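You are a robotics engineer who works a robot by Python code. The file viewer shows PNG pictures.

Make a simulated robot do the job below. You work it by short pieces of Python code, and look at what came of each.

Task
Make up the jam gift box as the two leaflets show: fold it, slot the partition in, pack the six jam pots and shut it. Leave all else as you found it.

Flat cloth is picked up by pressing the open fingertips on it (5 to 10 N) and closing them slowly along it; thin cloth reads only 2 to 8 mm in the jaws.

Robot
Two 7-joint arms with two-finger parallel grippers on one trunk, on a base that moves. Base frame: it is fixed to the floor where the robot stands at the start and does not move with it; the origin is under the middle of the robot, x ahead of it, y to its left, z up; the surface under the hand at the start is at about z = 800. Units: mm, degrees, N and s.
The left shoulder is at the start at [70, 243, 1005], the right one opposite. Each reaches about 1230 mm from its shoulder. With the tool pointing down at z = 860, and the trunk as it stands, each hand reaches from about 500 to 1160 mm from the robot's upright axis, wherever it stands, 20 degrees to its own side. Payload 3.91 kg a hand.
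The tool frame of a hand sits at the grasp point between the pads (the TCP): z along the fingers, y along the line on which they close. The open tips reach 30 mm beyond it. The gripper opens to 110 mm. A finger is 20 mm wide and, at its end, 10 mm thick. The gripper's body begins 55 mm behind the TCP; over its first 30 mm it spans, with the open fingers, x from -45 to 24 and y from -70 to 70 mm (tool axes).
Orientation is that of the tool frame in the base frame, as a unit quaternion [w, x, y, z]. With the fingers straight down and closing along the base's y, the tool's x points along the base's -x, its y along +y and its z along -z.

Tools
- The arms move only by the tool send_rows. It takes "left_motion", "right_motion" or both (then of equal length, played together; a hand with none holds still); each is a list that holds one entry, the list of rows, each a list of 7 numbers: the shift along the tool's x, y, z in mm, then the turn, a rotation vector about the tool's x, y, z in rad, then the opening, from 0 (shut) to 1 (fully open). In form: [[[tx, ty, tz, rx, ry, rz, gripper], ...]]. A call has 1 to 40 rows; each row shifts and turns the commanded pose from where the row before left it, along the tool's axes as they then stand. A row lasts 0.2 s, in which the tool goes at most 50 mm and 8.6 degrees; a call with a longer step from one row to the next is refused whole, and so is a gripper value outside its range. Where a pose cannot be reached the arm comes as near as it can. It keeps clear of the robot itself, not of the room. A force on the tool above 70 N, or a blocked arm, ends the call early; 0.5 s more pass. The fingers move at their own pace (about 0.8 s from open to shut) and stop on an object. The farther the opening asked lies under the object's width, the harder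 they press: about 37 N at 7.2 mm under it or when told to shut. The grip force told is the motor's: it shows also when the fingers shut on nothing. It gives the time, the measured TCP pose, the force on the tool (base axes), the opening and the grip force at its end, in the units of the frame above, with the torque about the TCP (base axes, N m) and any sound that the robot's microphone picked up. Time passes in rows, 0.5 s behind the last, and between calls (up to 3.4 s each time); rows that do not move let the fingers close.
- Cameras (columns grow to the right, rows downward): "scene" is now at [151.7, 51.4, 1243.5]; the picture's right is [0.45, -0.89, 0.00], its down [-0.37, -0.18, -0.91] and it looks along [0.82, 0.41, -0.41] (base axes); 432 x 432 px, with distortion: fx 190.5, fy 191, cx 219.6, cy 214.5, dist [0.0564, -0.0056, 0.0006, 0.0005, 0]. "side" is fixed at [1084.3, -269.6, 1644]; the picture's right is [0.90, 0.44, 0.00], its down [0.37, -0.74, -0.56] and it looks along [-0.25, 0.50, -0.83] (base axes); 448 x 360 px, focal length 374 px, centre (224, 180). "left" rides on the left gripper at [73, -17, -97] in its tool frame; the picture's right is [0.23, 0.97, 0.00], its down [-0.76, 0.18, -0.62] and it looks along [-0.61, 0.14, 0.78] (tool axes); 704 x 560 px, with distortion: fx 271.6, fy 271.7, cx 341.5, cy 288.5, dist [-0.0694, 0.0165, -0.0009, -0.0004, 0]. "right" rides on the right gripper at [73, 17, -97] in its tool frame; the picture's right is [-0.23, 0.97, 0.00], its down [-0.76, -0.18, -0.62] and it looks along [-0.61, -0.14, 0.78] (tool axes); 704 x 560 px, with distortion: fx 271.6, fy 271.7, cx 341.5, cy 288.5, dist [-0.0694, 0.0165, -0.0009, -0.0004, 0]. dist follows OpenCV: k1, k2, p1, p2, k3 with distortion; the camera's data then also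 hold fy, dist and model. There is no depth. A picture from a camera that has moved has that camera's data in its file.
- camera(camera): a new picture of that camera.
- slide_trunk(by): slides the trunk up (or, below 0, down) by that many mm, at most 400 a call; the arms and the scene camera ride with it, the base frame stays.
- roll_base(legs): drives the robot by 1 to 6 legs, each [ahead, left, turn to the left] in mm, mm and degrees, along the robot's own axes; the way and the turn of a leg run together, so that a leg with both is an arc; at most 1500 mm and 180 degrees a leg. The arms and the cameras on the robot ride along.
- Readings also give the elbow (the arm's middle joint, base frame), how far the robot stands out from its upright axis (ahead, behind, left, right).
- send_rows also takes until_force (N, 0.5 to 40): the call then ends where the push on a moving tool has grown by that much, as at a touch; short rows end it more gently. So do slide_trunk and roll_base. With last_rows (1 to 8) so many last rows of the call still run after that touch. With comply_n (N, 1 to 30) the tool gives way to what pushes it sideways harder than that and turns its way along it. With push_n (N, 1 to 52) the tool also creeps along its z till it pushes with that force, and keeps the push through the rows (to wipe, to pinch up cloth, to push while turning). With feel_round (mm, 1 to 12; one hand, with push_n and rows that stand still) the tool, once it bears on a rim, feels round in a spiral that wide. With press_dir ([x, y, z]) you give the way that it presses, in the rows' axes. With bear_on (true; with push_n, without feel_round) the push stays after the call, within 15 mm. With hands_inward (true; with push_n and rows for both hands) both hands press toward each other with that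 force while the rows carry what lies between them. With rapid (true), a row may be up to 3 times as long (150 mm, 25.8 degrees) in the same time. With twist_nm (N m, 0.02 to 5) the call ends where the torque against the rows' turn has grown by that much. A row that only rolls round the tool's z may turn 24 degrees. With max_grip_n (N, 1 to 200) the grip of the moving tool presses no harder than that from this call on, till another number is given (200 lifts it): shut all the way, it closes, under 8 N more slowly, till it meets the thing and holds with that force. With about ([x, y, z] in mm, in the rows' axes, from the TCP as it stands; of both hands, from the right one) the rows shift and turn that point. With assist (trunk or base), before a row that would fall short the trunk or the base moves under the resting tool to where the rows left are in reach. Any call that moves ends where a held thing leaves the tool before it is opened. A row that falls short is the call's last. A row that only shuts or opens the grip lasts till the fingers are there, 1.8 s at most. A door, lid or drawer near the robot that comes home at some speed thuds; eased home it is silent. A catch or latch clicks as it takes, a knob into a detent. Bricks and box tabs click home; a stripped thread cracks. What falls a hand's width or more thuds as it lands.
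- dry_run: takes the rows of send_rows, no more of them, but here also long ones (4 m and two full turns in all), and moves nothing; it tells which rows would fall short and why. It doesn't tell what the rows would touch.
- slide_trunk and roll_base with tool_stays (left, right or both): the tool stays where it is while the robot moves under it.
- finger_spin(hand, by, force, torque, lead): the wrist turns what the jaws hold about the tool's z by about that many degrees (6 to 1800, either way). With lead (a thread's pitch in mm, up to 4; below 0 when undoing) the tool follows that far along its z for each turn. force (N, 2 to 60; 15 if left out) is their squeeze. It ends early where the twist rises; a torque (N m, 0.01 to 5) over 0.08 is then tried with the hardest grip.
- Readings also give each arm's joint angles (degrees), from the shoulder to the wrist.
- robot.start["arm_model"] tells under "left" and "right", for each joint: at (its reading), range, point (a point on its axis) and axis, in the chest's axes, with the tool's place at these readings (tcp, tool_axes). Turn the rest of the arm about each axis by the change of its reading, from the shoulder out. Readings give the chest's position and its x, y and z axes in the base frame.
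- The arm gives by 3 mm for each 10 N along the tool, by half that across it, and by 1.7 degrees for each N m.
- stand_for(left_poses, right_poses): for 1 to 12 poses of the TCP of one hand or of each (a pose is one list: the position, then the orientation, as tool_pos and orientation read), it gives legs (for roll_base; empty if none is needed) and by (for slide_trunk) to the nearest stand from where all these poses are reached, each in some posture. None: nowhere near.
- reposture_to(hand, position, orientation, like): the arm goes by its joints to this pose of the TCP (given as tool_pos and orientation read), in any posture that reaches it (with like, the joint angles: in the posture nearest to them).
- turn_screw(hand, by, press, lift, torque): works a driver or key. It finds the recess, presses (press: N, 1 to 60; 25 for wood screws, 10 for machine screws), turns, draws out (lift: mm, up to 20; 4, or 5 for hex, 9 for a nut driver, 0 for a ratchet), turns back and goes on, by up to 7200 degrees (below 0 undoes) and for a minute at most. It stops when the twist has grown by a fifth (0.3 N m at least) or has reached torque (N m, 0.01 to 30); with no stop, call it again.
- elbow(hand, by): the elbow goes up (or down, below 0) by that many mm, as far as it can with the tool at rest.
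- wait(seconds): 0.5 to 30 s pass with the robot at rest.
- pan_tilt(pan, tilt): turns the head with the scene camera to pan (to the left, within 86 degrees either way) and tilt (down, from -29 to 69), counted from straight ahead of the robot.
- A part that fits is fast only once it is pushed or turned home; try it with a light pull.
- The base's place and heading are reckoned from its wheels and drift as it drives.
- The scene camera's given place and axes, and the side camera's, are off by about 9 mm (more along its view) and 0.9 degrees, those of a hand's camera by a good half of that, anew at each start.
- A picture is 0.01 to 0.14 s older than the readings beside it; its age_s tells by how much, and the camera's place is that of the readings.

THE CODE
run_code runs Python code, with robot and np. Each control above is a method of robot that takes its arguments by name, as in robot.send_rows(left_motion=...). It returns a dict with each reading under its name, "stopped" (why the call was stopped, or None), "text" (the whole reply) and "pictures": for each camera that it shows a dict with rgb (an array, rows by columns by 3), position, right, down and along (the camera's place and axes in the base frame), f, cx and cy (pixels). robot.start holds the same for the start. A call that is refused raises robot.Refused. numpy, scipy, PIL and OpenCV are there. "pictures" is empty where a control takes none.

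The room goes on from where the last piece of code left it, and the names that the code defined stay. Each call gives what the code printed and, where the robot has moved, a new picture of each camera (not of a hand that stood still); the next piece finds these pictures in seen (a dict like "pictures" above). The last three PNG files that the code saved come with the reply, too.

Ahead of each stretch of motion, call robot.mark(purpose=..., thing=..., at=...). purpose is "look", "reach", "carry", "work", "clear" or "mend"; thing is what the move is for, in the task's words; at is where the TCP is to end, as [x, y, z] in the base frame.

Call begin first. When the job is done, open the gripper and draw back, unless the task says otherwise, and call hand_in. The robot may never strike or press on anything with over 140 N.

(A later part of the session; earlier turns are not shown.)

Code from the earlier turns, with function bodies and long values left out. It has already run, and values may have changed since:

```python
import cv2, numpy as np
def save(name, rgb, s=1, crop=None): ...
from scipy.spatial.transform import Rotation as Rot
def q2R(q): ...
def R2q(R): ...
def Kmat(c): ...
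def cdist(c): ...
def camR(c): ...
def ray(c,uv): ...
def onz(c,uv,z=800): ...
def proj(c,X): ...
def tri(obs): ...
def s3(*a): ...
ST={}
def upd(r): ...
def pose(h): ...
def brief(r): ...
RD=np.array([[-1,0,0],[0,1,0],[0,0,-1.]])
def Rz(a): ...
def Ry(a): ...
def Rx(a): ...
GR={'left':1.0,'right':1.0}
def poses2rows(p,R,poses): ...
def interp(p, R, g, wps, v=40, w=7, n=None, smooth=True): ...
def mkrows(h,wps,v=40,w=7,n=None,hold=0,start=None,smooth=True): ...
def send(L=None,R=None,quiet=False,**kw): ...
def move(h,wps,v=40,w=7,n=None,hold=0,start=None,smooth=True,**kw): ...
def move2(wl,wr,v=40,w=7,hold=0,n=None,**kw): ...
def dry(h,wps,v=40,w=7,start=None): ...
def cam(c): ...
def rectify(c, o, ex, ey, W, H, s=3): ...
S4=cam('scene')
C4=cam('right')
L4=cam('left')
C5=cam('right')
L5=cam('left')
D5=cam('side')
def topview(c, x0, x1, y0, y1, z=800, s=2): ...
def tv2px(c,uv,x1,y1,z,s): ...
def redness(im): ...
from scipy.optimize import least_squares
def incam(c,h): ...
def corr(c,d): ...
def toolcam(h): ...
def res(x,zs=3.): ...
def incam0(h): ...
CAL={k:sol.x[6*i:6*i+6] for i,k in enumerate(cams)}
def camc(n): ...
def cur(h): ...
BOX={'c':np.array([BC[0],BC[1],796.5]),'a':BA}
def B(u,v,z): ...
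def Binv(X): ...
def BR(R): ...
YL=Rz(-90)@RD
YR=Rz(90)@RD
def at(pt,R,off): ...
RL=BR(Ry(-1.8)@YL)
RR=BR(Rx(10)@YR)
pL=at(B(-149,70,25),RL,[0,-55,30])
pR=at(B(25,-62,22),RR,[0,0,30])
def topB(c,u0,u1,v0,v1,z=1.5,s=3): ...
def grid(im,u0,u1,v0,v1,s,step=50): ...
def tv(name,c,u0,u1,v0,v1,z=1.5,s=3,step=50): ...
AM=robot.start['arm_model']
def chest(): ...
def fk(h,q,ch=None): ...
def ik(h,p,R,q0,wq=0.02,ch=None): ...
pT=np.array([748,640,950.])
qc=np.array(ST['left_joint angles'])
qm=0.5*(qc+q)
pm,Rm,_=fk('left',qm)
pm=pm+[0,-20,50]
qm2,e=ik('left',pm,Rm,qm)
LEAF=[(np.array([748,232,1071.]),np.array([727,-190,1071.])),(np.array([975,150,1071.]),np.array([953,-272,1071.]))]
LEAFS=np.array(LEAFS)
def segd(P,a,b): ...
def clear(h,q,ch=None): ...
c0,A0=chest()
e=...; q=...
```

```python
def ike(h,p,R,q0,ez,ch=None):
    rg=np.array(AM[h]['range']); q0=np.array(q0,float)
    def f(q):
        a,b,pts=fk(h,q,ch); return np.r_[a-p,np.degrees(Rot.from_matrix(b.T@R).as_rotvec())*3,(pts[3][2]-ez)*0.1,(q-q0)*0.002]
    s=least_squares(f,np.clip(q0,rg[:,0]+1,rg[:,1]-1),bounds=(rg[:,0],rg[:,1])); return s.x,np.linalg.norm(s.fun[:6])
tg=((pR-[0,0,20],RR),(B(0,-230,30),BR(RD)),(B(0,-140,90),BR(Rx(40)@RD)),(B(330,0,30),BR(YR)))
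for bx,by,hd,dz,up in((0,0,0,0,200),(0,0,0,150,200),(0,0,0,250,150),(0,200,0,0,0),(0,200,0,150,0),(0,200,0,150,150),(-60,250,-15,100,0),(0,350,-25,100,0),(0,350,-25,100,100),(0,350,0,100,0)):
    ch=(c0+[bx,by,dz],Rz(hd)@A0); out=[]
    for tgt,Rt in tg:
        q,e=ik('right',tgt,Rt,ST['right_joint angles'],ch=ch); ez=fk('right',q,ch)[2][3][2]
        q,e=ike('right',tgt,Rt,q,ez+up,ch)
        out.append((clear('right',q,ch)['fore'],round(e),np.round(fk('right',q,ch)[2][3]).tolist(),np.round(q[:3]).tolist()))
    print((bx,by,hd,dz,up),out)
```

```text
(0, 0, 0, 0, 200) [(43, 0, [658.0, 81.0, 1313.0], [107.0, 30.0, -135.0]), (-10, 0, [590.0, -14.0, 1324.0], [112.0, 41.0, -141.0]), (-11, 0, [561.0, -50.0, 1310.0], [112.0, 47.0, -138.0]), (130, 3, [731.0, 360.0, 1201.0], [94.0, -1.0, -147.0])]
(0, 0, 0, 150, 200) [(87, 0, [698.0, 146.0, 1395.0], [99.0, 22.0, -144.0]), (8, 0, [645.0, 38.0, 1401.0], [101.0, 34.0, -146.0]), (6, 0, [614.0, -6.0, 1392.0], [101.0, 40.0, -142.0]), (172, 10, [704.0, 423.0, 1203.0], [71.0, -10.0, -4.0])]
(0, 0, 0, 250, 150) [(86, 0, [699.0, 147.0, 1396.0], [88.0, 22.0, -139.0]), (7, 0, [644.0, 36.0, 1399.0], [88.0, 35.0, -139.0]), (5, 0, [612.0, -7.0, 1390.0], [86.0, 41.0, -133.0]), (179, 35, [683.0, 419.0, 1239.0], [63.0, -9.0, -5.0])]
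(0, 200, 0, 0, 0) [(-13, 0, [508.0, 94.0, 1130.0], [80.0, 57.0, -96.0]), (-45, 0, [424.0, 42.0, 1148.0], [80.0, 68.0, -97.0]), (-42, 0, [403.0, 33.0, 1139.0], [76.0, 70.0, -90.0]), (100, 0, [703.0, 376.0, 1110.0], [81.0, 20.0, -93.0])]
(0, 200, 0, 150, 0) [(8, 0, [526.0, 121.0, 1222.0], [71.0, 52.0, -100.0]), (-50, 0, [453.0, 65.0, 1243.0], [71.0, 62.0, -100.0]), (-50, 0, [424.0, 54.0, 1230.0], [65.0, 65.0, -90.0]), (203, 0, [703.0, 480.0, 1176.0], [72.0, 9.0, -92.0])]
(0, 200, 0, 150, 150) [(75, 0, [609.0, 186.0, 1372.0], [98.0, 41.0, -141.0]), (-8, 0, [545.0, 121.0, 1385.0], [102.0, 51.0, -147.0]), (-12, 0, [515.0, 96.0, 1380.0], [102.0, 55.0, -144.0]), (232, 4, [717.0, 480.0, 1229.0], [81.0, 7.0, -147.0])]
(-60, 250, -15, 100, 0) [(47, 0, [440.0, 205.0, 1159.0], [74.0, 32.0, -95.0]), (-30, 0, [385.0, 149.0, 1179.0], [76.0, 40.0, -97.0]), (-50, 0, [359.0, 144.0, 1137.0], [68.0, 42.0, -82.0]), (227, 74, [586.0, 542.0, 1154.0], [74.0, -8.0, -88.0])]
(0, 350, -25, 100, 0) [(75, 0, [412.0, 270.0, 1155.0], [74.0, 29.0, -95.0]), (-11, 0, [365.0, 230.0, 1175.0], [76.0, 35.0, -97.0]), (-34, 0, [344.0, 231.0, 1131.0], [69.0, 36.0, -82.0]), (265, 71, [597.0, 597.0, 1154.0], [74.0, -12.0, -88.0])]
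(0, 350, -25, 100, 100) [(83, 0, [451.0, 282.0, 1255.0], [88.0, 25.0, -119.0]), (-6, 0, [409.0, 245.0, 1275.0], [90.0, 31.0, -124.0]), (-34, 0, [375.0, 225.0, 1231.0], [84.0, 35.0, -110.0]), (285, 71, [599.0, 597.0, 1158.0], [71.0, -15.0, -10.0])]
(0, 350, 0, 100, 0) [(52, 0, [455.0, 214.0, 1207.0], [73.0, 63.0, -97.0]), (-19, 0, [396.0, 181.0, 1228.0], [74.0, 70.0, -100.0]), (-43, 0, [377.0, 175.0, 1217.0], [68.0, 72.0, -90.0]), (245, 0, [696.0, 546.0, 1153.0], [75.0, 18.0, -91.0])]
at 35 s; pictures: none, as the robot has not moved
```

```python
def cc(c,n): return corr(c,CAL[n])
l5=cc(L5,'left'); l4=cc(L4,'left'); c5=cc(C5,'right'); c4=cc(C4,'right'); s4=cc(S4,'scene'); d5=cc(D5,'side')
print('table FL',tri([(l5,(475,11)),(l4,(149,70)),(s4,s3(409,831))]))
print('neighbour FR',tri([(l5,(560,108)),(l4,(196,127)),(s4,s3(318,783))]))
print('neighbour BR',tri([(c4,(501,110)),(s4,s3(456,441))]),onz(c4,(501,110),797))
print('table BL',onz(c4,(457,109),797),onz(d5,s3(1276,312),797))
print('yellow',tri([(d5,s3(487,330)),(s4,s3(846,746))]))
print('green',tri([(d5,s3(998,674)),(s4,s3(833,458)),(c4,(191,135))]))
print('leaf1 corner',tri([(d5,s3(563,305)),(s4,s3(968,479))]),'leaf2',tri([(d5,s3(800,503)),(s4,s3(961,375)),(c4,(35,147))]))
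```

```text
table FL (array([539.38, 836.37, 785.22]), [5.390868584463494, 3.053503492926566, 1.942103712132211])
neighbour FR (array([583.69, 920.96, 836.42]), [1.139041919231415, 0.46107043371820744, 0.33109343015156123])
neighbour BR (array([1291.02,  891.31,  827.23]), [0.9636010918810936, 0.4144618100528371]) [[1313.56  906.82  797.  ]]
table BL [[1283.55  796.61  797.  ]] [[1275.43  792.65  797.  ]]
yellow (array([576.92, 353.49, 850.85]), [0.04490718210359167, 0.04362320729876359])
green (array([1140.86,  215.81,  850.67]), [0.805262324620175, 0.3778169909201228, 0.16022346257875886])
leaf1 corner (array([ 750.98,  233.68, 1062.91]), [0.3165205975381804, 0.24129509705351457]) leaf2 (array([ 977.46,  147.25, 1061.74]), [0.4581558163927026, 0.48958877376678506, 1.6991527836611546])
at 35 s; pictures: none, as the robot has not moved
```

```python
sh=np.array([-55,65,0.])
tg=((pR-[0,0,20]+sh,RR),(B(0,-215,30)+sh,BR(RD)),(B(0,-130,70)+sh,BR(Rx(40)@RD)),(B(300,0,30)+sh,BR(YR)),(B(-130,-150,50)+sh,BR(RD)))
for bx,by,hd,dz,up in((0,0,0,150,0),(0,0,0,150,100),(0,0,0,200,120),(0,0,0,200,160),(0,120,0,200,100),(-60,120,0,150,100),(-60,120,0,200,50)):
    ch=(c0+[bx,by,dz],Rz(hd)@A0); out=[]
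    for tgt,Rt in tg:
        q,e=ik('right',tgt,Rt,ST['right_joint angles'],ch=ch); ez=fk('right',q,ch)[2][3][2]
        q,e=ike('right',tgt,Rt,q,ez+up,ch)
        out.append((clear('right',q,ch)['fore'],round(e),int(fk('right',q,ch)[2][3][2]),int(q[2])))
    print((bx,by,hd,dz,up),out)
```

```text
(0, 0, 0, 150, 0) [(-14, 0, 1186, -102), (-29, 0, 1175, -96), (-36, 0, 1161, -91), (78, 0, 1180, -97), (61, 0, 1139, -94)]
(0, 0, 0, 150, 100) [(41, 0, 1286, -121), (-20, 0, 1275, -119), (-38, 0, 1261, -116), (184, 0, 1280, -137), (61, 0, 1239, -115)]
(0, 0, 0, 200, 120) [(70, 0, 1331, -127), (-7, 0, 1319, -124), (-33, 0, 1307, -122), (214, 1, 1297, -146), (66, 0, 1281, -120)]
(0, 0, 0, 200, 160) [(97, 0, 1371, -135), (8, 0, 1359, -133), (-22, 0, 1347, -131), (215, 1, 1299, -146), (71, 0, 1321, -128)]
(0, 120, 0, 200, 100) [(74, 0, 1333, -127), (10, 0, 1336, -127), (-13, 0, 1328, -125), (228, 0, 1309, -139), (99, 0, 1316, -125)]
(-60, 120, 0, 150, 100) [(70, 0, 1302, -123), (15, 0, 1310, -125), (-7, 0, 1290, -120), (232, 1, 1252, -146), (111, 0, 1296, -122)]
(-60, 120, 0, 200, 50) [(61, 0, 1278, -113), (14, 0, 1285, -112), (-8, 0, 1264, -105), (245, 1, 1230, -146), (112, 0, 1270, -110)]
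at 35 s; pictures: none, as the robot has not moved
```

```python
tgl=((pL+sh-[0,0,25],RL),(B(0,-160,40)+sh,BR(YL)),(B(300,0,30)+sh,BR(YL)),(B(0,230,30)+sh,BR(RD)),(B(160,0,100)+sh,BR(Ry(30)@RD)))
for bx,by,hd,dz,up in((0,250,0,150,60),(0,350,0,150,60),(0,350,-10,150,60),(50,350,-20,150,60),(50,450,-25,150,60),(-100,250,0,100,80),(-50,350,-10,100,80)):
    ch=(c0+[bx,by,dz],Rz(hd)@A0); out=[];out2=[]
    for tgt,Rt in tg:
        q,e=ik('right',tgt,Rt,ST['right_joint angles'],ch=ch); ez=fk('right',q,ch)[2][3][2]
        q,e=ike('right',tgt,Rt,q,ez+up,ch)
        out.append((clear('right',q,ch)['fore'],round(e),int(fk('right',q,ch)[2][3][2]),int(q[2])))
    for tgt,Rt in tgl:
        q,e=ik('left',tgt,Rt,ST['left_joint angles'],ch=ch); out2.append((round(e),np.round(q[:4]).astype(int).tolist()))
    print((bx,by,hd,dz,up),out,'\n    ',out2)
```

```text
(0, 250, 0, 150, 60) [(76, 0, 1287, -119), (31, 0, 1304, -122), (7, 0, 1293, -118), (181, 0, 1254, -117), (133, 0, 1308, -125)] 
     [(0, [69, 13, -103, 101]), (0, [70, -13, -101, 64]), (23, [70, -23, -94, 8]), (0, [63, 28, -91, 98]), (0, [72, -14, -89, 30])]
(0, 350, 0, 150, 60) [(110, 0, 1302, -122), (54, 0, 1322, -128), (25, 0, 1309, -123), (215, 0, 1257, -118), (155, 0, 1340, -137)] 
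     [(0, [69, 3, -103, 91]), (14, [62, -23, -90, 50]), (59, [69, -23, -90, 16]), (0, [63, 18, -91, 92]), (25, [72, -23, -90, 20])]
(0, 350, -10, 150, 60) [(114, 0, 1275, -116), (55, 0, 1291, -118), (27, 0, 1261, -108), (246, 0, 1243, -124), (156, 0, 1303, -121)] 
     [(0, [69, 13, -102, 97]), (0, [70, -14, -99, 54]), (29, [71, -18, -92, 8]), (0, [62, 29, -90, 98]), (0, [72, -13, -87, 23])]
(50, 350, -20, 150, 60) [(111, 0, 1262, -114), (53, 0, 1273, -115), (26, 0, 1236, -105), (237, 0, 1240, -122), (155, 0, 1278, -116)] 
     [(0, [67, 23, -101, 107]), (0, [71, 0, -99, 70]), (0, [72, 4, -94, 39]), (0, [59, 41, -89, 110]), (0, [73, 11, -91, 56])]
(50, 450, -25, 150, 60) [(149, 0, 1258, -113), (74, 0, 1273, -115), (43, 0, 1227, -102), (329, 1, 1223, -146), (169, 0, 1289, -117)] 
     [(0, [68, 18, -100, 99]), (0, [71, -7, -98, 55]), (0, [71, -8, -92, 13]), (0, [59, 37, -88, 105]), (0, [72, 5, -88, 43])]
(-100, 250, 0, 100, 80) [(97, 0, 1264, -118), (43, 0, 1283, -123), (15, 0, 1256, -115), (271, 2, 1195, -146), (144, 0, 1290, -125)] 
     [(0, [74, 12, -100, 92]), (0, [73, -17, -98, 50]), (73, [74, -21, -93, 8]), (0, [70, 24, -92, 88]), (36, [77, -22, -87, 8])]
(-50, 350, -10, 100, 80) [(123, 0, 1258, -117), (59, 0, 1277, -122), (29, 0, 1240, -111), (297, 2, 1199, -146), (158, 0, 1288, -123)] 
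     [(0, [73, 14, -100, 95]), (0, [73, -14, -97, 50]), (47, [74, -17, -90, 8]), (0, [68, 29, -90, 95]), (13, [76, -19, -84, 8])]
at 35 s; pictures: none, as the robot has not moved
```

```python
robot.mark(purpose='reach',thing='box blank',at=[855,465,962])
r=upd(robot.slide_trunk(by=150,tool_stays='both')); brief(r)
print(ST['robot x, y, heading'])
r=upd(robot.roll_base(legs=[[135,300,-22]],tool_stays='both')); brief(r)
print(ST['robot x, y, heading'],ST['chest position'],ST['stands out'])
r=upd(robot.pan_tilt(pan=-6,tilt=55))
for h in('left','right'): print(clear(h,ST[h+'_joint angles']))
```

```text
t=38.1 stopped=None
 left p=[747.0, 639.0, 950.0] z=[0.03, -0.002, -1.0] y=[0.998, -0.051, 0.03] F=[-0.3, 0.3, 0.3] M=[0.0, 0.03, 0.0] open=109.8 gf=0.1 J=[78.0, 37.8, -99.6, 117.1, 71.3, -79.1, -10.6] el=[626.2, 1117.9, 1246.5]
 right p=[854.2, 465.8, 960.2] z=[0.03, 0.134, -0.991] y=[-0.914, 0.406, 0.027] F=[0.9, -0.9, -0.2] M=[0.01, -0.02, 0.0] open=72.5 gf=0.1 J=[79.0, 40.6, -96.8, 105.5, 79.2, -71.1, -0.2] el=[608.2, 6.9, 1259.1]
[115.0, 575.6, -0.1]
t=45.1 stopped=None
 left p=[746.5, 632.0, 949.9] z=[0.03, -0.002, -1.0] y=[0.998, -0.058, 0.03] F=[-0.7, 0.0, 0.2] M=[-0.02, 0.01, -0.01] open=109.8 gf=0.0 J=[72.4, 29.0, -99.1, 128.5, 65.0, -87.1, 30.7] el=[981.2, 1069.9, 1194.3]
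 right p=[854.4, 457.3, 961.6] z=[0.03, 0.138, -0.99] y=[-0.911, 0.412, 0.03] F=[-0.2, 0.6, -0.6] M=[0.01, -0.01, -0.02] open=72.5 gf=0.1 J=[79.2, 47.4, -99.1, 116.6, 79.1, -71.1, -17.8] el=[489.6, 93.9, 1268.2]
[306.6, 834.7, -22.3] [317.0, 831.6, 1347.6] [715.0, 270.0, 552.0, 702.0]
{'upper': 780, 'fore': 355, 'hand': 324}
{'upper': 249, 'fore': 87, 'hand': 155}
at 46 s; pictures: scene, right, left, side
```

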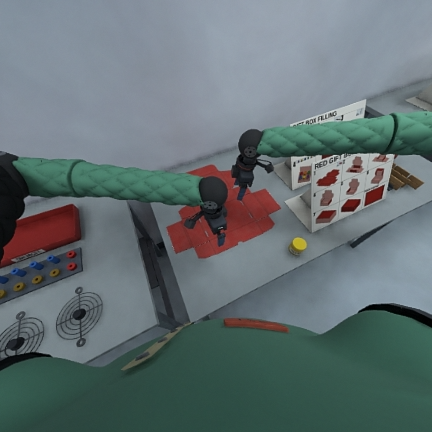

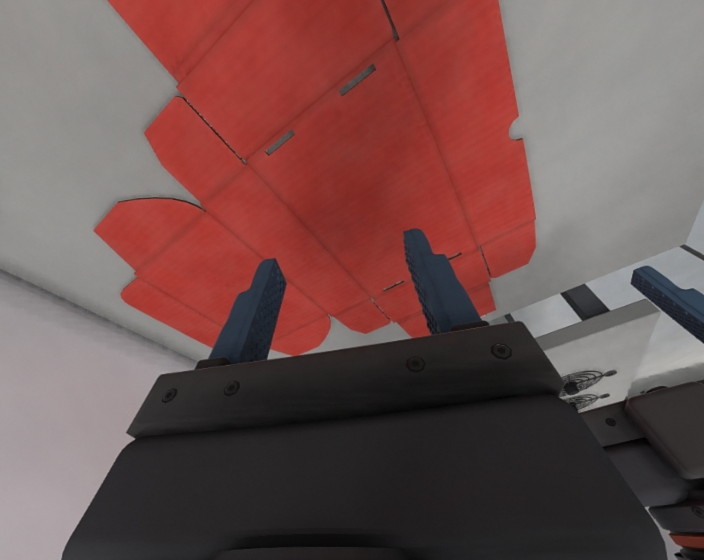

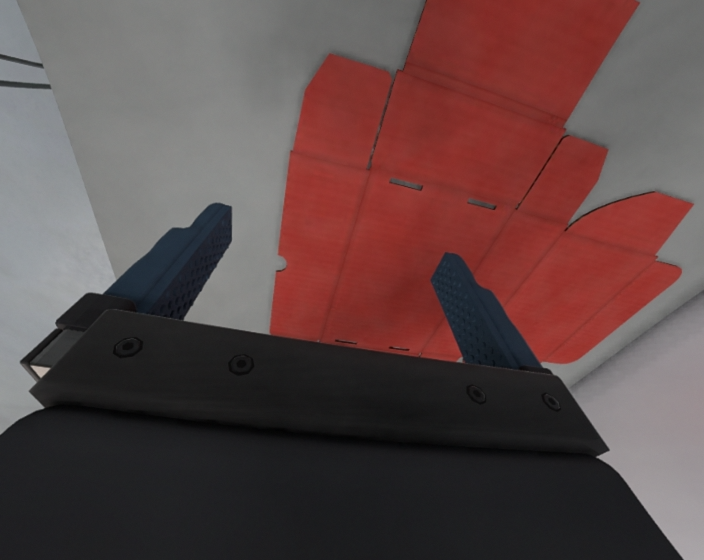

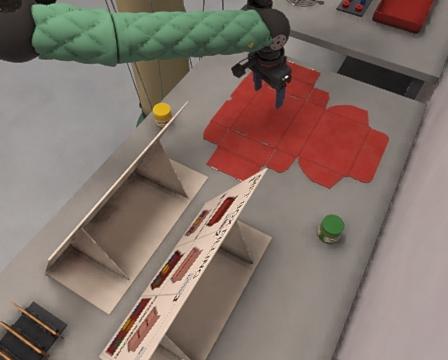

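```python
robot.mark(purpose='mend',thing='stand at the box blank',at=[855,458,962])
r=upd(robot.roll_base(legs=[[-120,0,0]],tool_stays='both')); brief(r)
print(ST['robot x, y, heading'],ST['chest position'],ST['stands out'])
L7=camc('left'); C7=camc('right'); S7=camc('scene')
tv('a.png',L7,-190,190,-130,270,1.5,3); tv('b.png',C7,-160,160,-160,160,1.5,3.5)
```

```text
t=49.8 stopped=None
 left p=[748.8, 632.5, 950.6] z=[0.03, -0.002, -1.0] y=[0.998, -0.056, 0.03] F=[0.9, -1.2, 0.0] M=[0.01, 0.0, 0.01] open=109.8 gf=0.0 J=[74.5, 29.0, -96.3, 115.8, 69.4, -84.2, 17.9] el=[878.6, 1111.7, 1214.9]
 right p=[855.5, 456.5, 962.8] z=[0.031, 0.136, -0.99] y=[-0.912, 0.41, 0.028] F=[-0.2, 0.0, 0.1] M=[0.03, 0.02, 0.01] open=72.5 gf=0.0 J=[79.9, 41.4, -97.0, 100.3, 84.6, -71.6, -28.9] el=[432.5, 166.1, 1266.0]
[196.1, 883.9, -22.3] [208.9, 878.0, 1347.7] [839.0, 270.0, 550.0, 660.0]
at 50 s; pictures: scene, left, side, a.png, b.png
```

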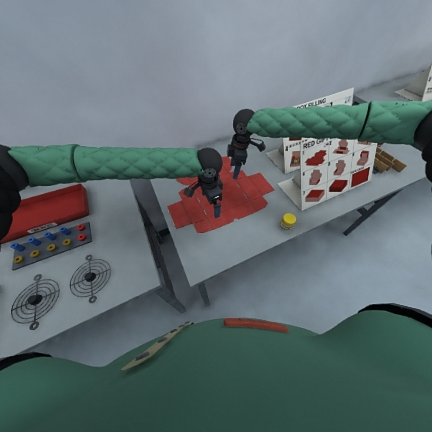

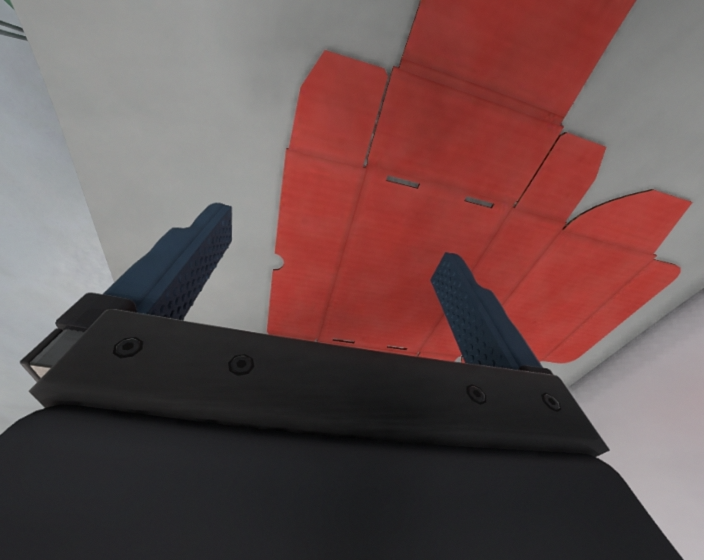

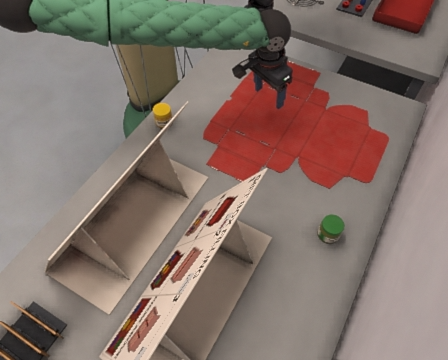

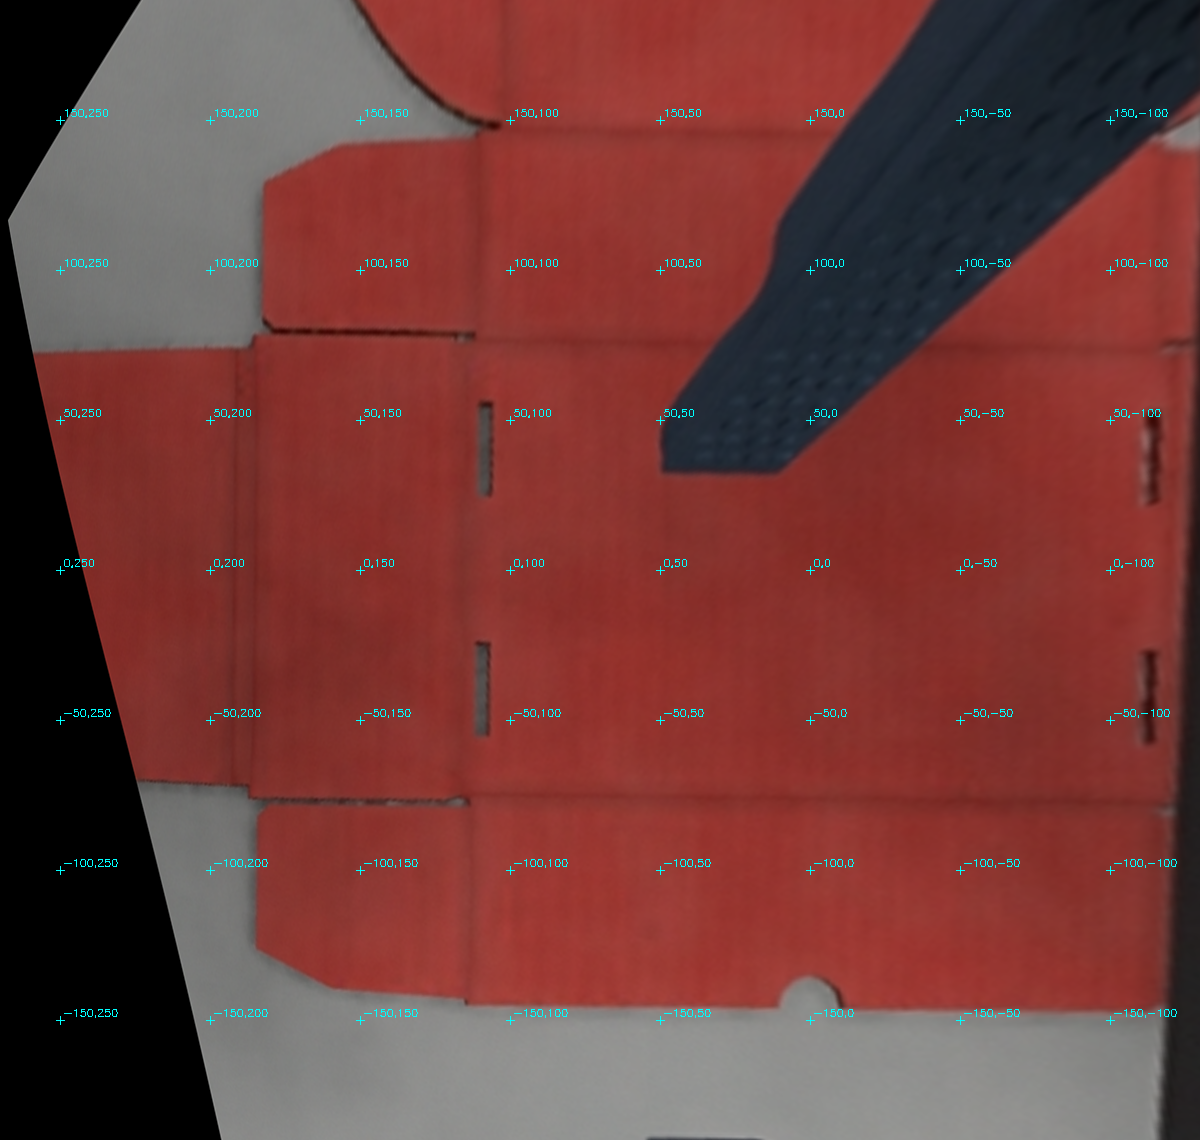

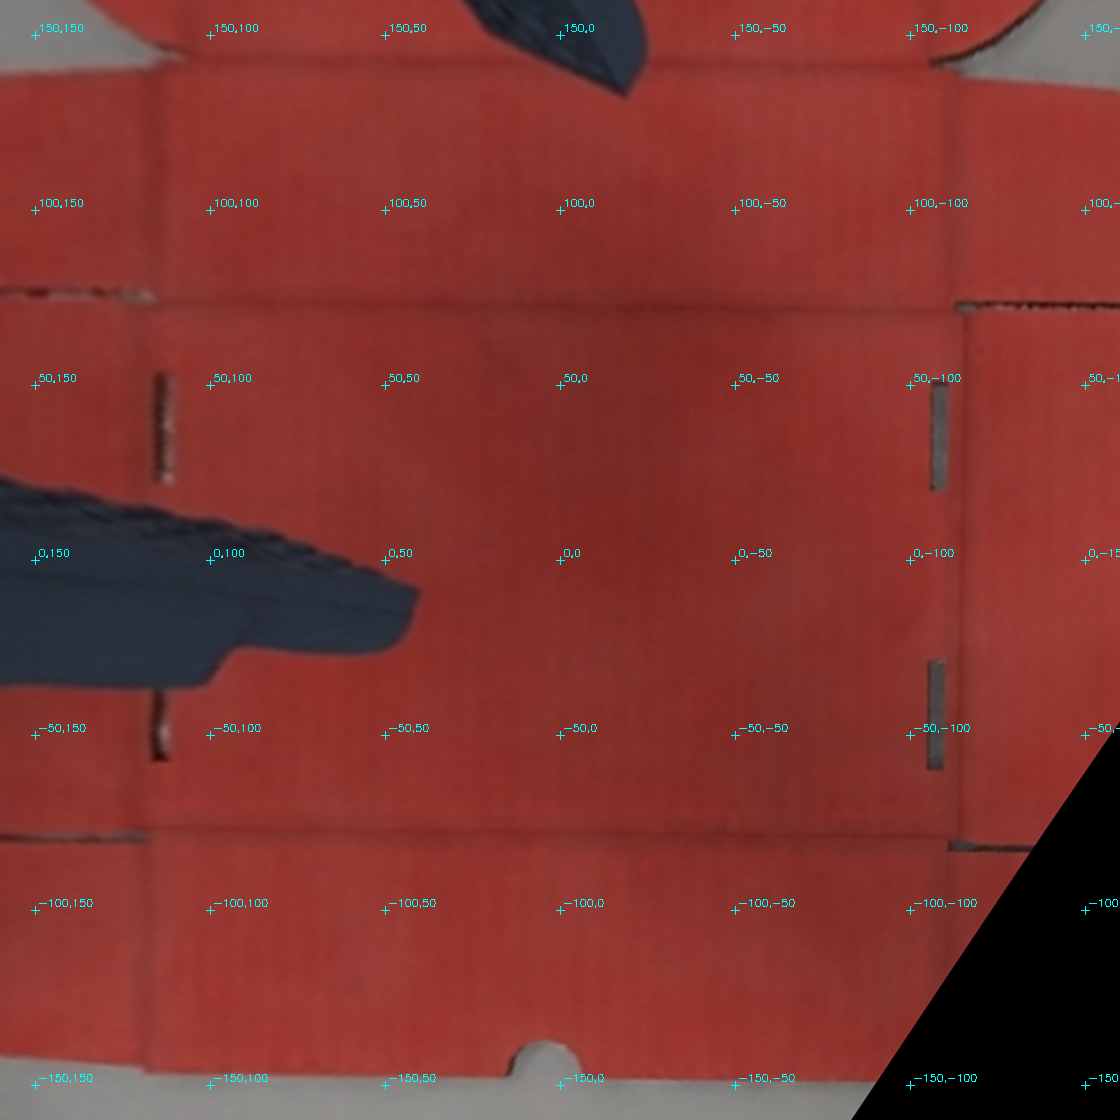

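```python
BOX['c']=B(-2,0,0); BOX['c'][2]=799; BOX['a']-=0.65
RL=BR(Ry(-1.8)@YL); RR=BR(Rx(10)@YR)
def chk(L=None,R=None):
    a={}
    if L is not None: a['left_motion']=[L]
    if R is not None: a['right_motion']=[R]
    t=robot.dry_run(**a)['text']
    if 'every row is in reach' not in t: raise RuntimeError(t)
def go(h,wps,v=40,w=7,n=None,hold=0,start=None,smooth=True,**kw):
    rows=mkrows(h,wps,v,w,n,hold,start,smooth); k={('L' if h=='left' else 'R'):rows}
    chk(**k); return send(**k,**kw)
def go2(wl,wr,v=40,w=7,hold=0,n=None,**kw):
    if n is None: n=max(len(mkrows('left',wl,v,w)),len(mkrows('right',wr,v,w)))
    L=mkrows('left',wl,v,w,n,hold); R=mkrows('right',wr,v,w,n,hold); chk(L,R); return send(L,R,**kw)
GR['right']=72.5/110
SH=np.array([-30,65,0.])
pR=at(B(25,-62,14),RR,[0,0,30]); pL=at(B(-150+SH[0],70+SH[1],40),RL,[0,-55,30])
robot.mark(purpose='reach',thing='floor panel of the box blank',at=(pR-[0,0,12]).tolist())
r=go2([(pL,RL,1.0)],[(pR+[0,0,30],RR,0.55),(pR,RR,0.55)])
print(pL,pR,clear('right',ST['right_joint angles']))
r=move('right',[(pR-[0,0,20],RR)],v=3,smooth=False,until_force=3,start=(pR,RR))
p,R=pose('right'); print('lowest tip',min((p+R@np.array([sx*10,sy*35,30]))[2] for sx in(1,-1) for sy in(1,-1)))
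```

```text
t=52.2 stopped=None
 left p=[730.0, 670.3, 871.7] z=[0.028, -0.001, -1.0] y=[0.997, -0.066, 0.028] F=[0.2, 0.7, 0.0] M=[0.01, -0.04, 0.01] open=109.8 gf=0.1 J=[68.9, 31.5, -100.1, 116.5, 62.0, -80.4, 17.9] el=[863.3, 1142.3, 1169.3]
 right p=[866.8, 458.4, 842.1] z=[0.01, 0.179, -0.984] y=[-0.998, 0.068, 0.002] F=[-0.3, -0.5, 0.4] M=[0.05, 0.0, -0.03] open=60.6 gf=0.0 J=[72.3, 37.7, -98.7, 91.3, 83.1, -64.8, -54.3] el=[449.3, 191.4, 1204.1]
 # left joints allow a turn about the tool's z of: [200.0, -190.0]
 # right joints allow a turn about the tool's z of: [230.0, -110.0]
[727.44 668.93 870.71] [865.51 457.71 842.54] {'upper': 254, 'fore': 47, 'hand': 151}
t=53.7 stopped=stopped in row 5 (right hand): the force on the tool changed by as much as was asked; the commanded pose now lies on the row's line, as far along as the tool got
 left p=[730.8, 670.4, 870.2] z=[0.028, -0.001, -1.0] y=[0.997, -0.066, 0.028] F=[-0.4, -0.3, 1.1] M=[0.0, 0.01, -0.03] open=109.8 gf=0.0 J=[68.9, 31.5, -100.1, 116.4, 61.9, -80.3, 17.8] el=[858.3, 1143.6, 1170.5]
 right p=[867.4, 459.3, 835.1] z=[0.01, 0.179, -0.984] y=[-0.998, 0.068, 0.002] F=[0.2, -0.3, 0.4] M=[0.0, 0.03, 0.05] open=60.6 gf=0.1 J=[72.3, 37.3, -99.4, 90.7, 83.3, -64.0, -54.6] el=[450.9, 193.5, 1206.2]
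 # right joints allow a turn about the tool's z of: [230.0, -110.0]
 # stopped in row 5 (right hand): the force on the tool changed by as much as was asked; the commanded pose now lies on the row's line, as far along as the tool got
lowest tip 803.72964077273
at 54 s; pictures: scene, right, left, side
```

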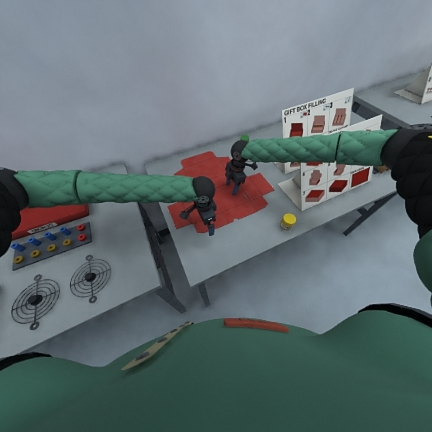

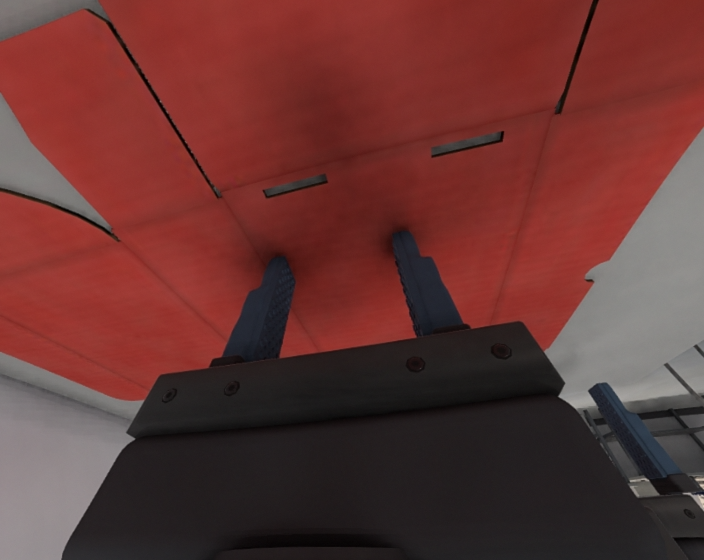

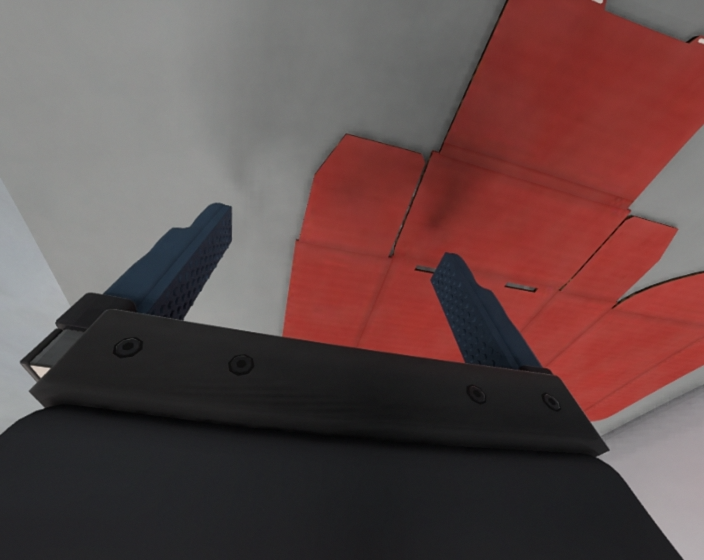

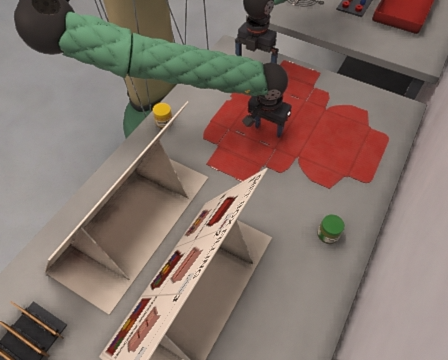

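```python
BOX['c'][2]=801
p,R=pose('right')
tgt=p+Rz(BOX['a'])@SH
robot.mark(purpose='carry',thing='box blank',at=tgt.tolist())
rows=[[0,0,0,0,0,0,0.55]]*3+mkrows('right',[(tgt,R,0.55)],v=14)
r=send(R=rows,push_n=14,press_dir=(R.T@[0,0,-1]).tolist(),bear_on=True)
BOX['c']=B(*SH)
L8=camc('left'); C8=camc('right')
tv('a.png',L8,-190,190,-130,270,2,3); tv('b.png',C8,-160,160,-160,160,2,3.5)
```

```text
t=56.3 stopped=None
 left p=[729.6, 670.0, 871.0] z=[0.028, -0.001, -1.0] y=[0.997, -0.066, 0.028] F=[-0.3, 0.2, 0.3] M=[-0.01, 0.02, 0.04] open=109.8 gf=0.0 J=[68.8, 31.5, -100.1, 116.2, 61.9, -80.3, 17.7] el=[858.3, 1143.6, 1170.5]
 right p=[840.4, 525.3, 833.7] z=[0.009, 0.165, -0.986] y=[-0.998, 0.061, 0.001] F=[0.4, -4.6, 12.4] M=[-0.24, -0.06, -0.01] open=60.6 gf=0.0 J=[71.4, 35.6, -99.9, 96.6, 78.4, -64.7, -46.2] el=[460.0, 203.5, 1199.0]
 # right joints allow a turn about the tool's z of: [220.0, -120.0]
at 56 s; pictures: scene, right, side, a.png, b.png
```

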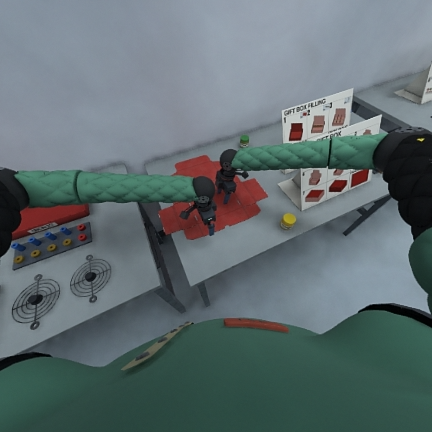

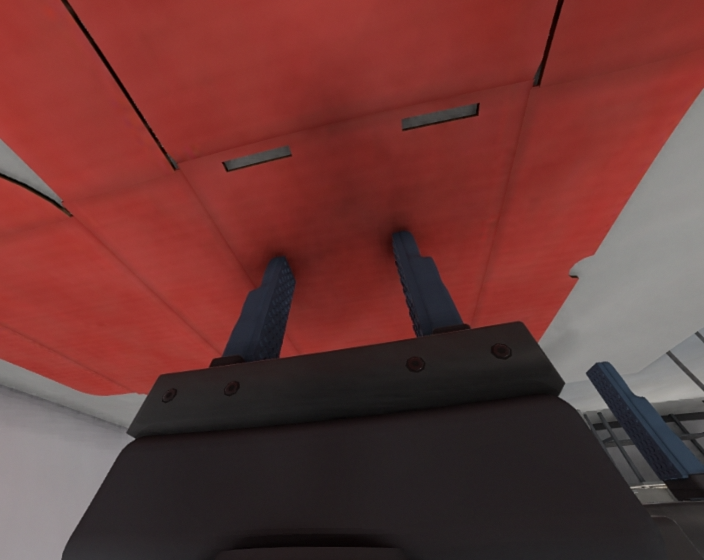

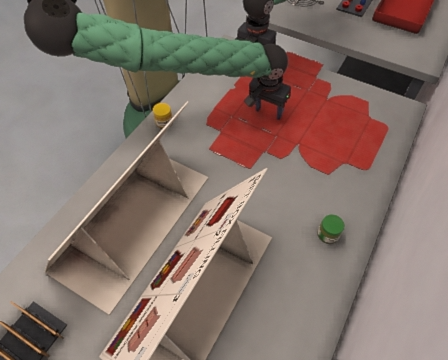

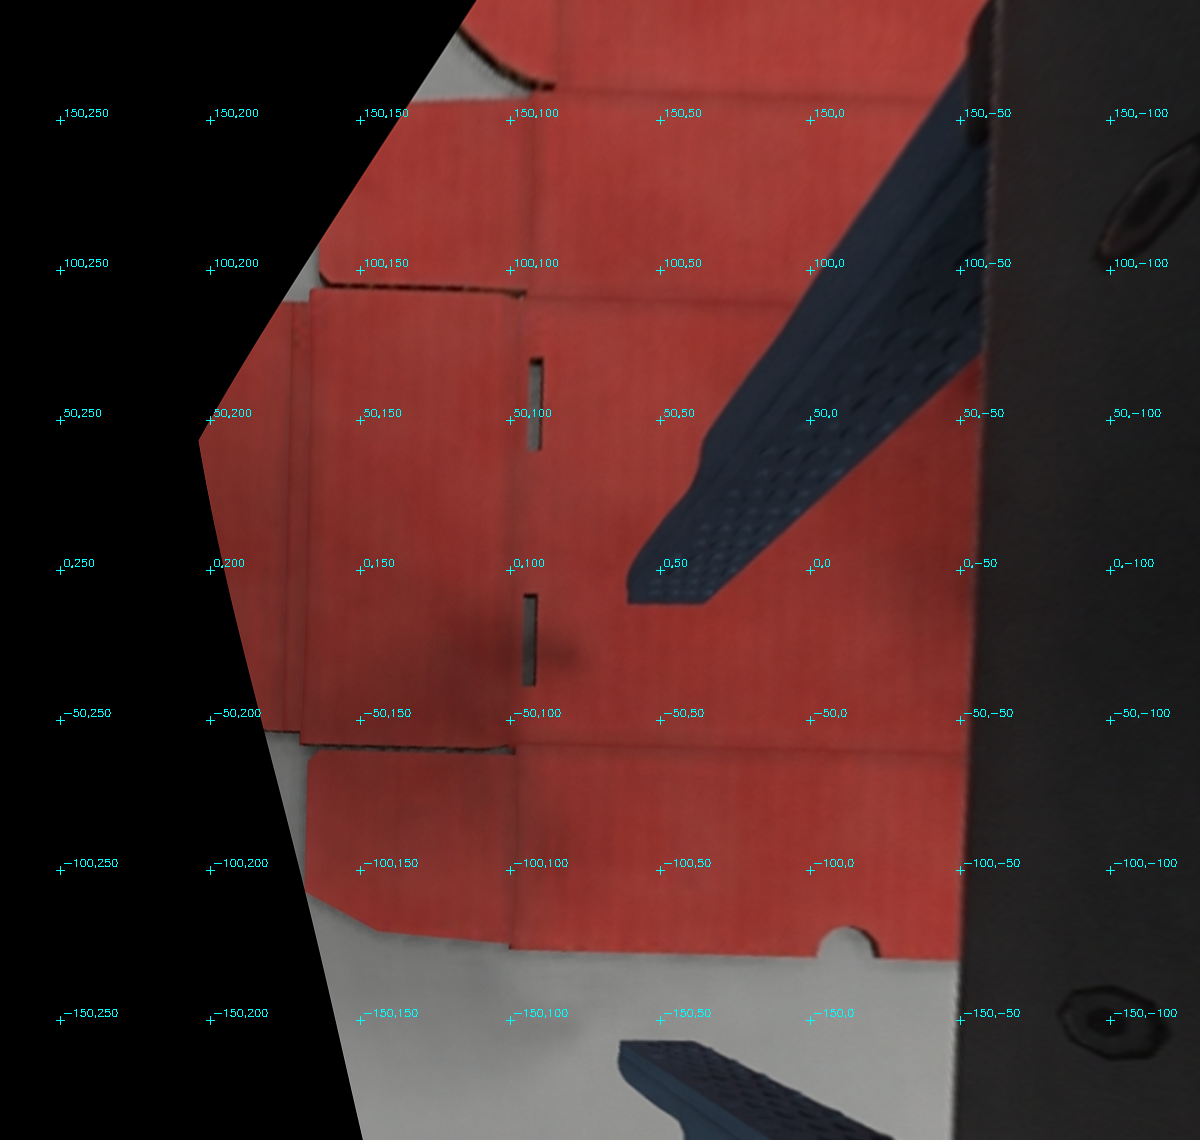

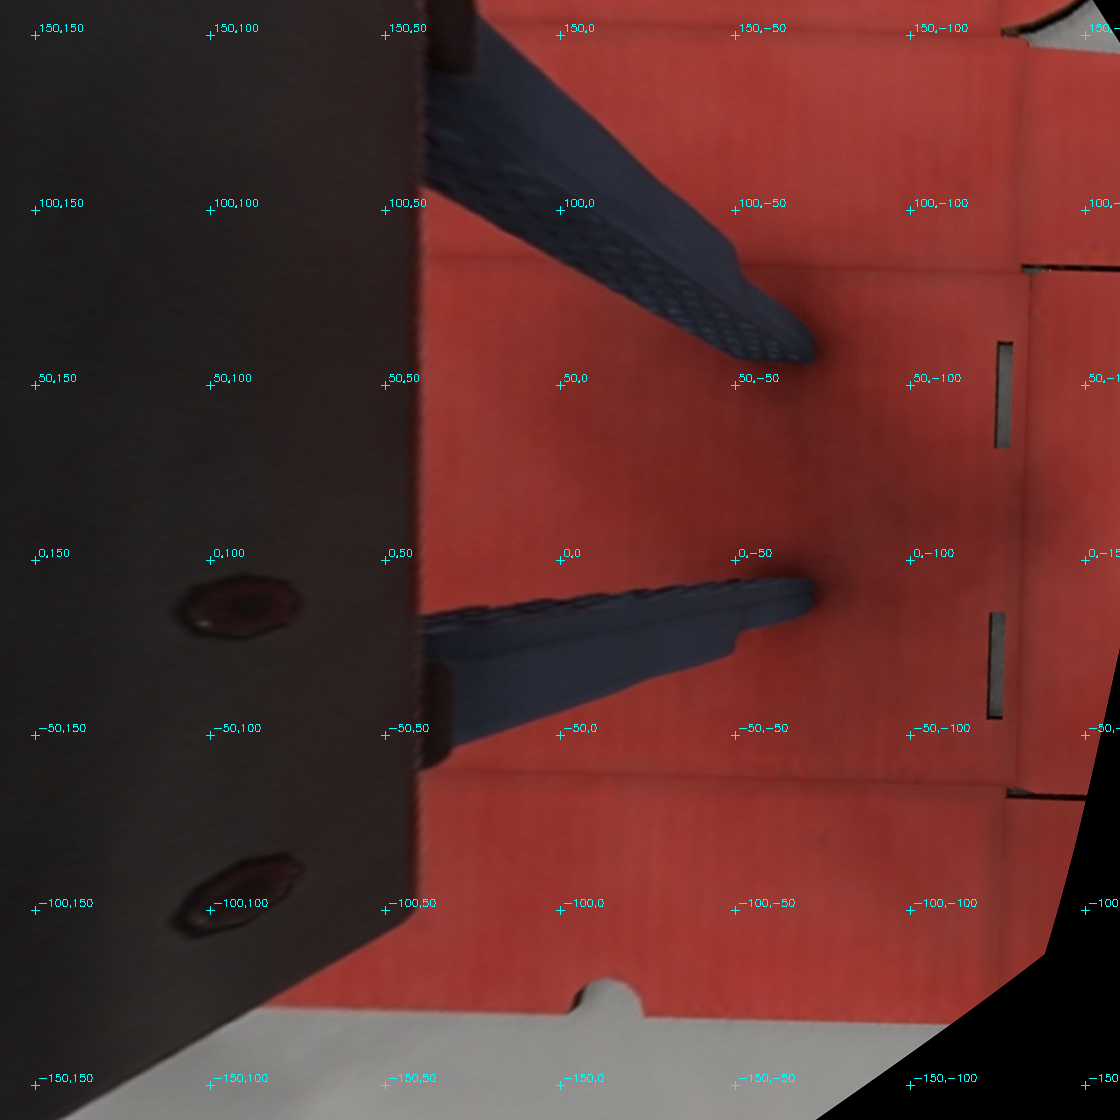

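```python
BOX['c']=B(12.3,-16.3,0); BOX['a']-=1.5; print(BOX)
RL=BR(Ry(-1.8)@YL)
pL=at(B(-148,72,8),RL,[0,-55,30])
robot.mark(purpose='reach',thing='front wall of the box',at=(pL-[0,0,8]).tolist())
r=go('left',[(pL,RL,1.0)],v=20)
r=move('left',[(pL-[0,0,14],RL)],v=2,smooth=False,until_force=2,start=(pL,RL))
p,R=pose('left'); print('pad corner',Binv(p+R@np.array([0,-55,30])),'other',Binv(p+R@np.array([0,55,30])))
L9=camc('left')
save('a.png',L9['rgb'],5,(130,130,330,330))
tv('b.png',L9,-190,10,0,200,2,5)
```

```text
{'c': array([830.12, 576.05, 801.  ]), 'a': np.float64(-5.073834119339146)}
t=57.4 stopped=None
 left p=[742.8, 657.8, 840.4] z=[0.034, -0.001, -0.999] y=[0.996, -0.083, 0.034] F=[0.2, -0.1, 0.4] M=[-0.02, -0.01, 0.0] open=109.8 gf=0.0 J=[67.4, 29.9, -100.8, 112.0, 60.5, -78.4, 15.1] el=[856.2, 1126.8, 1157.0]
 right p=[840.4, 525.4, 833.6] z=[0.009, 0.167, -0.986] y=[-0.998, 0.061, 0.001] F=[0.1, -4.4, 11.8] M=[-0.23, 0.03, 0.0] open=60.6 gf=0.0 J=[71.4, 35.6, -99.9, 96.6, 78.5, -64.7, -46.2] el=[460.0, 203.5, 1199.0]
 # left joints allow a turn about the tool's z of: [200.0, -200.0]
t=59.0 stopped=stopped in row 5 (left hand): the force on the tool changed by as much as was asked; the commanded pose now lies on the row's line, as far along as the tool got
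 left p=[742.8, 657.6, 832.6] z=[0.034, -0.004, -0.999] y=[0.996, -0.085, 0.034] F=[-0.1, 0.3, 0.5] M=[0.04, 0.05, 0.0] open=109.8 gf=0.1 J=[66.8, 29.8, -100.9, 111.5, 60.1, -78.0, 14.9] el=[858.0, 1130.7, 1151.2]
 right p=[840.4, 525.4, 833.6] z=[0.009, 0.167, -0.986] y=[-0.998, 0.061, 0.001] F=[-0.2, -5.2, 14.5] M=[-0.24, 0.05, 0.0] open=60.6 gf=0.0 J=[71.3, 35.6, -99.9, 96.6, 78.4, -64.7, -46.2] el=[460.0, 203.5, 1199.0]
 # left joints allow a turn about the tool's z of: [200.0, -200.0]
 # stopped in row 5 (left hand): the force on the tool changed by as much as was asked; the commanded pose now lies on the row's line, as far along as the tool got
pad corner [-148.13   73.27   -0.25] other [-38.2   73.67   3.49]
at 59 s; pictures: scene, left, side, a.png, b.png
```

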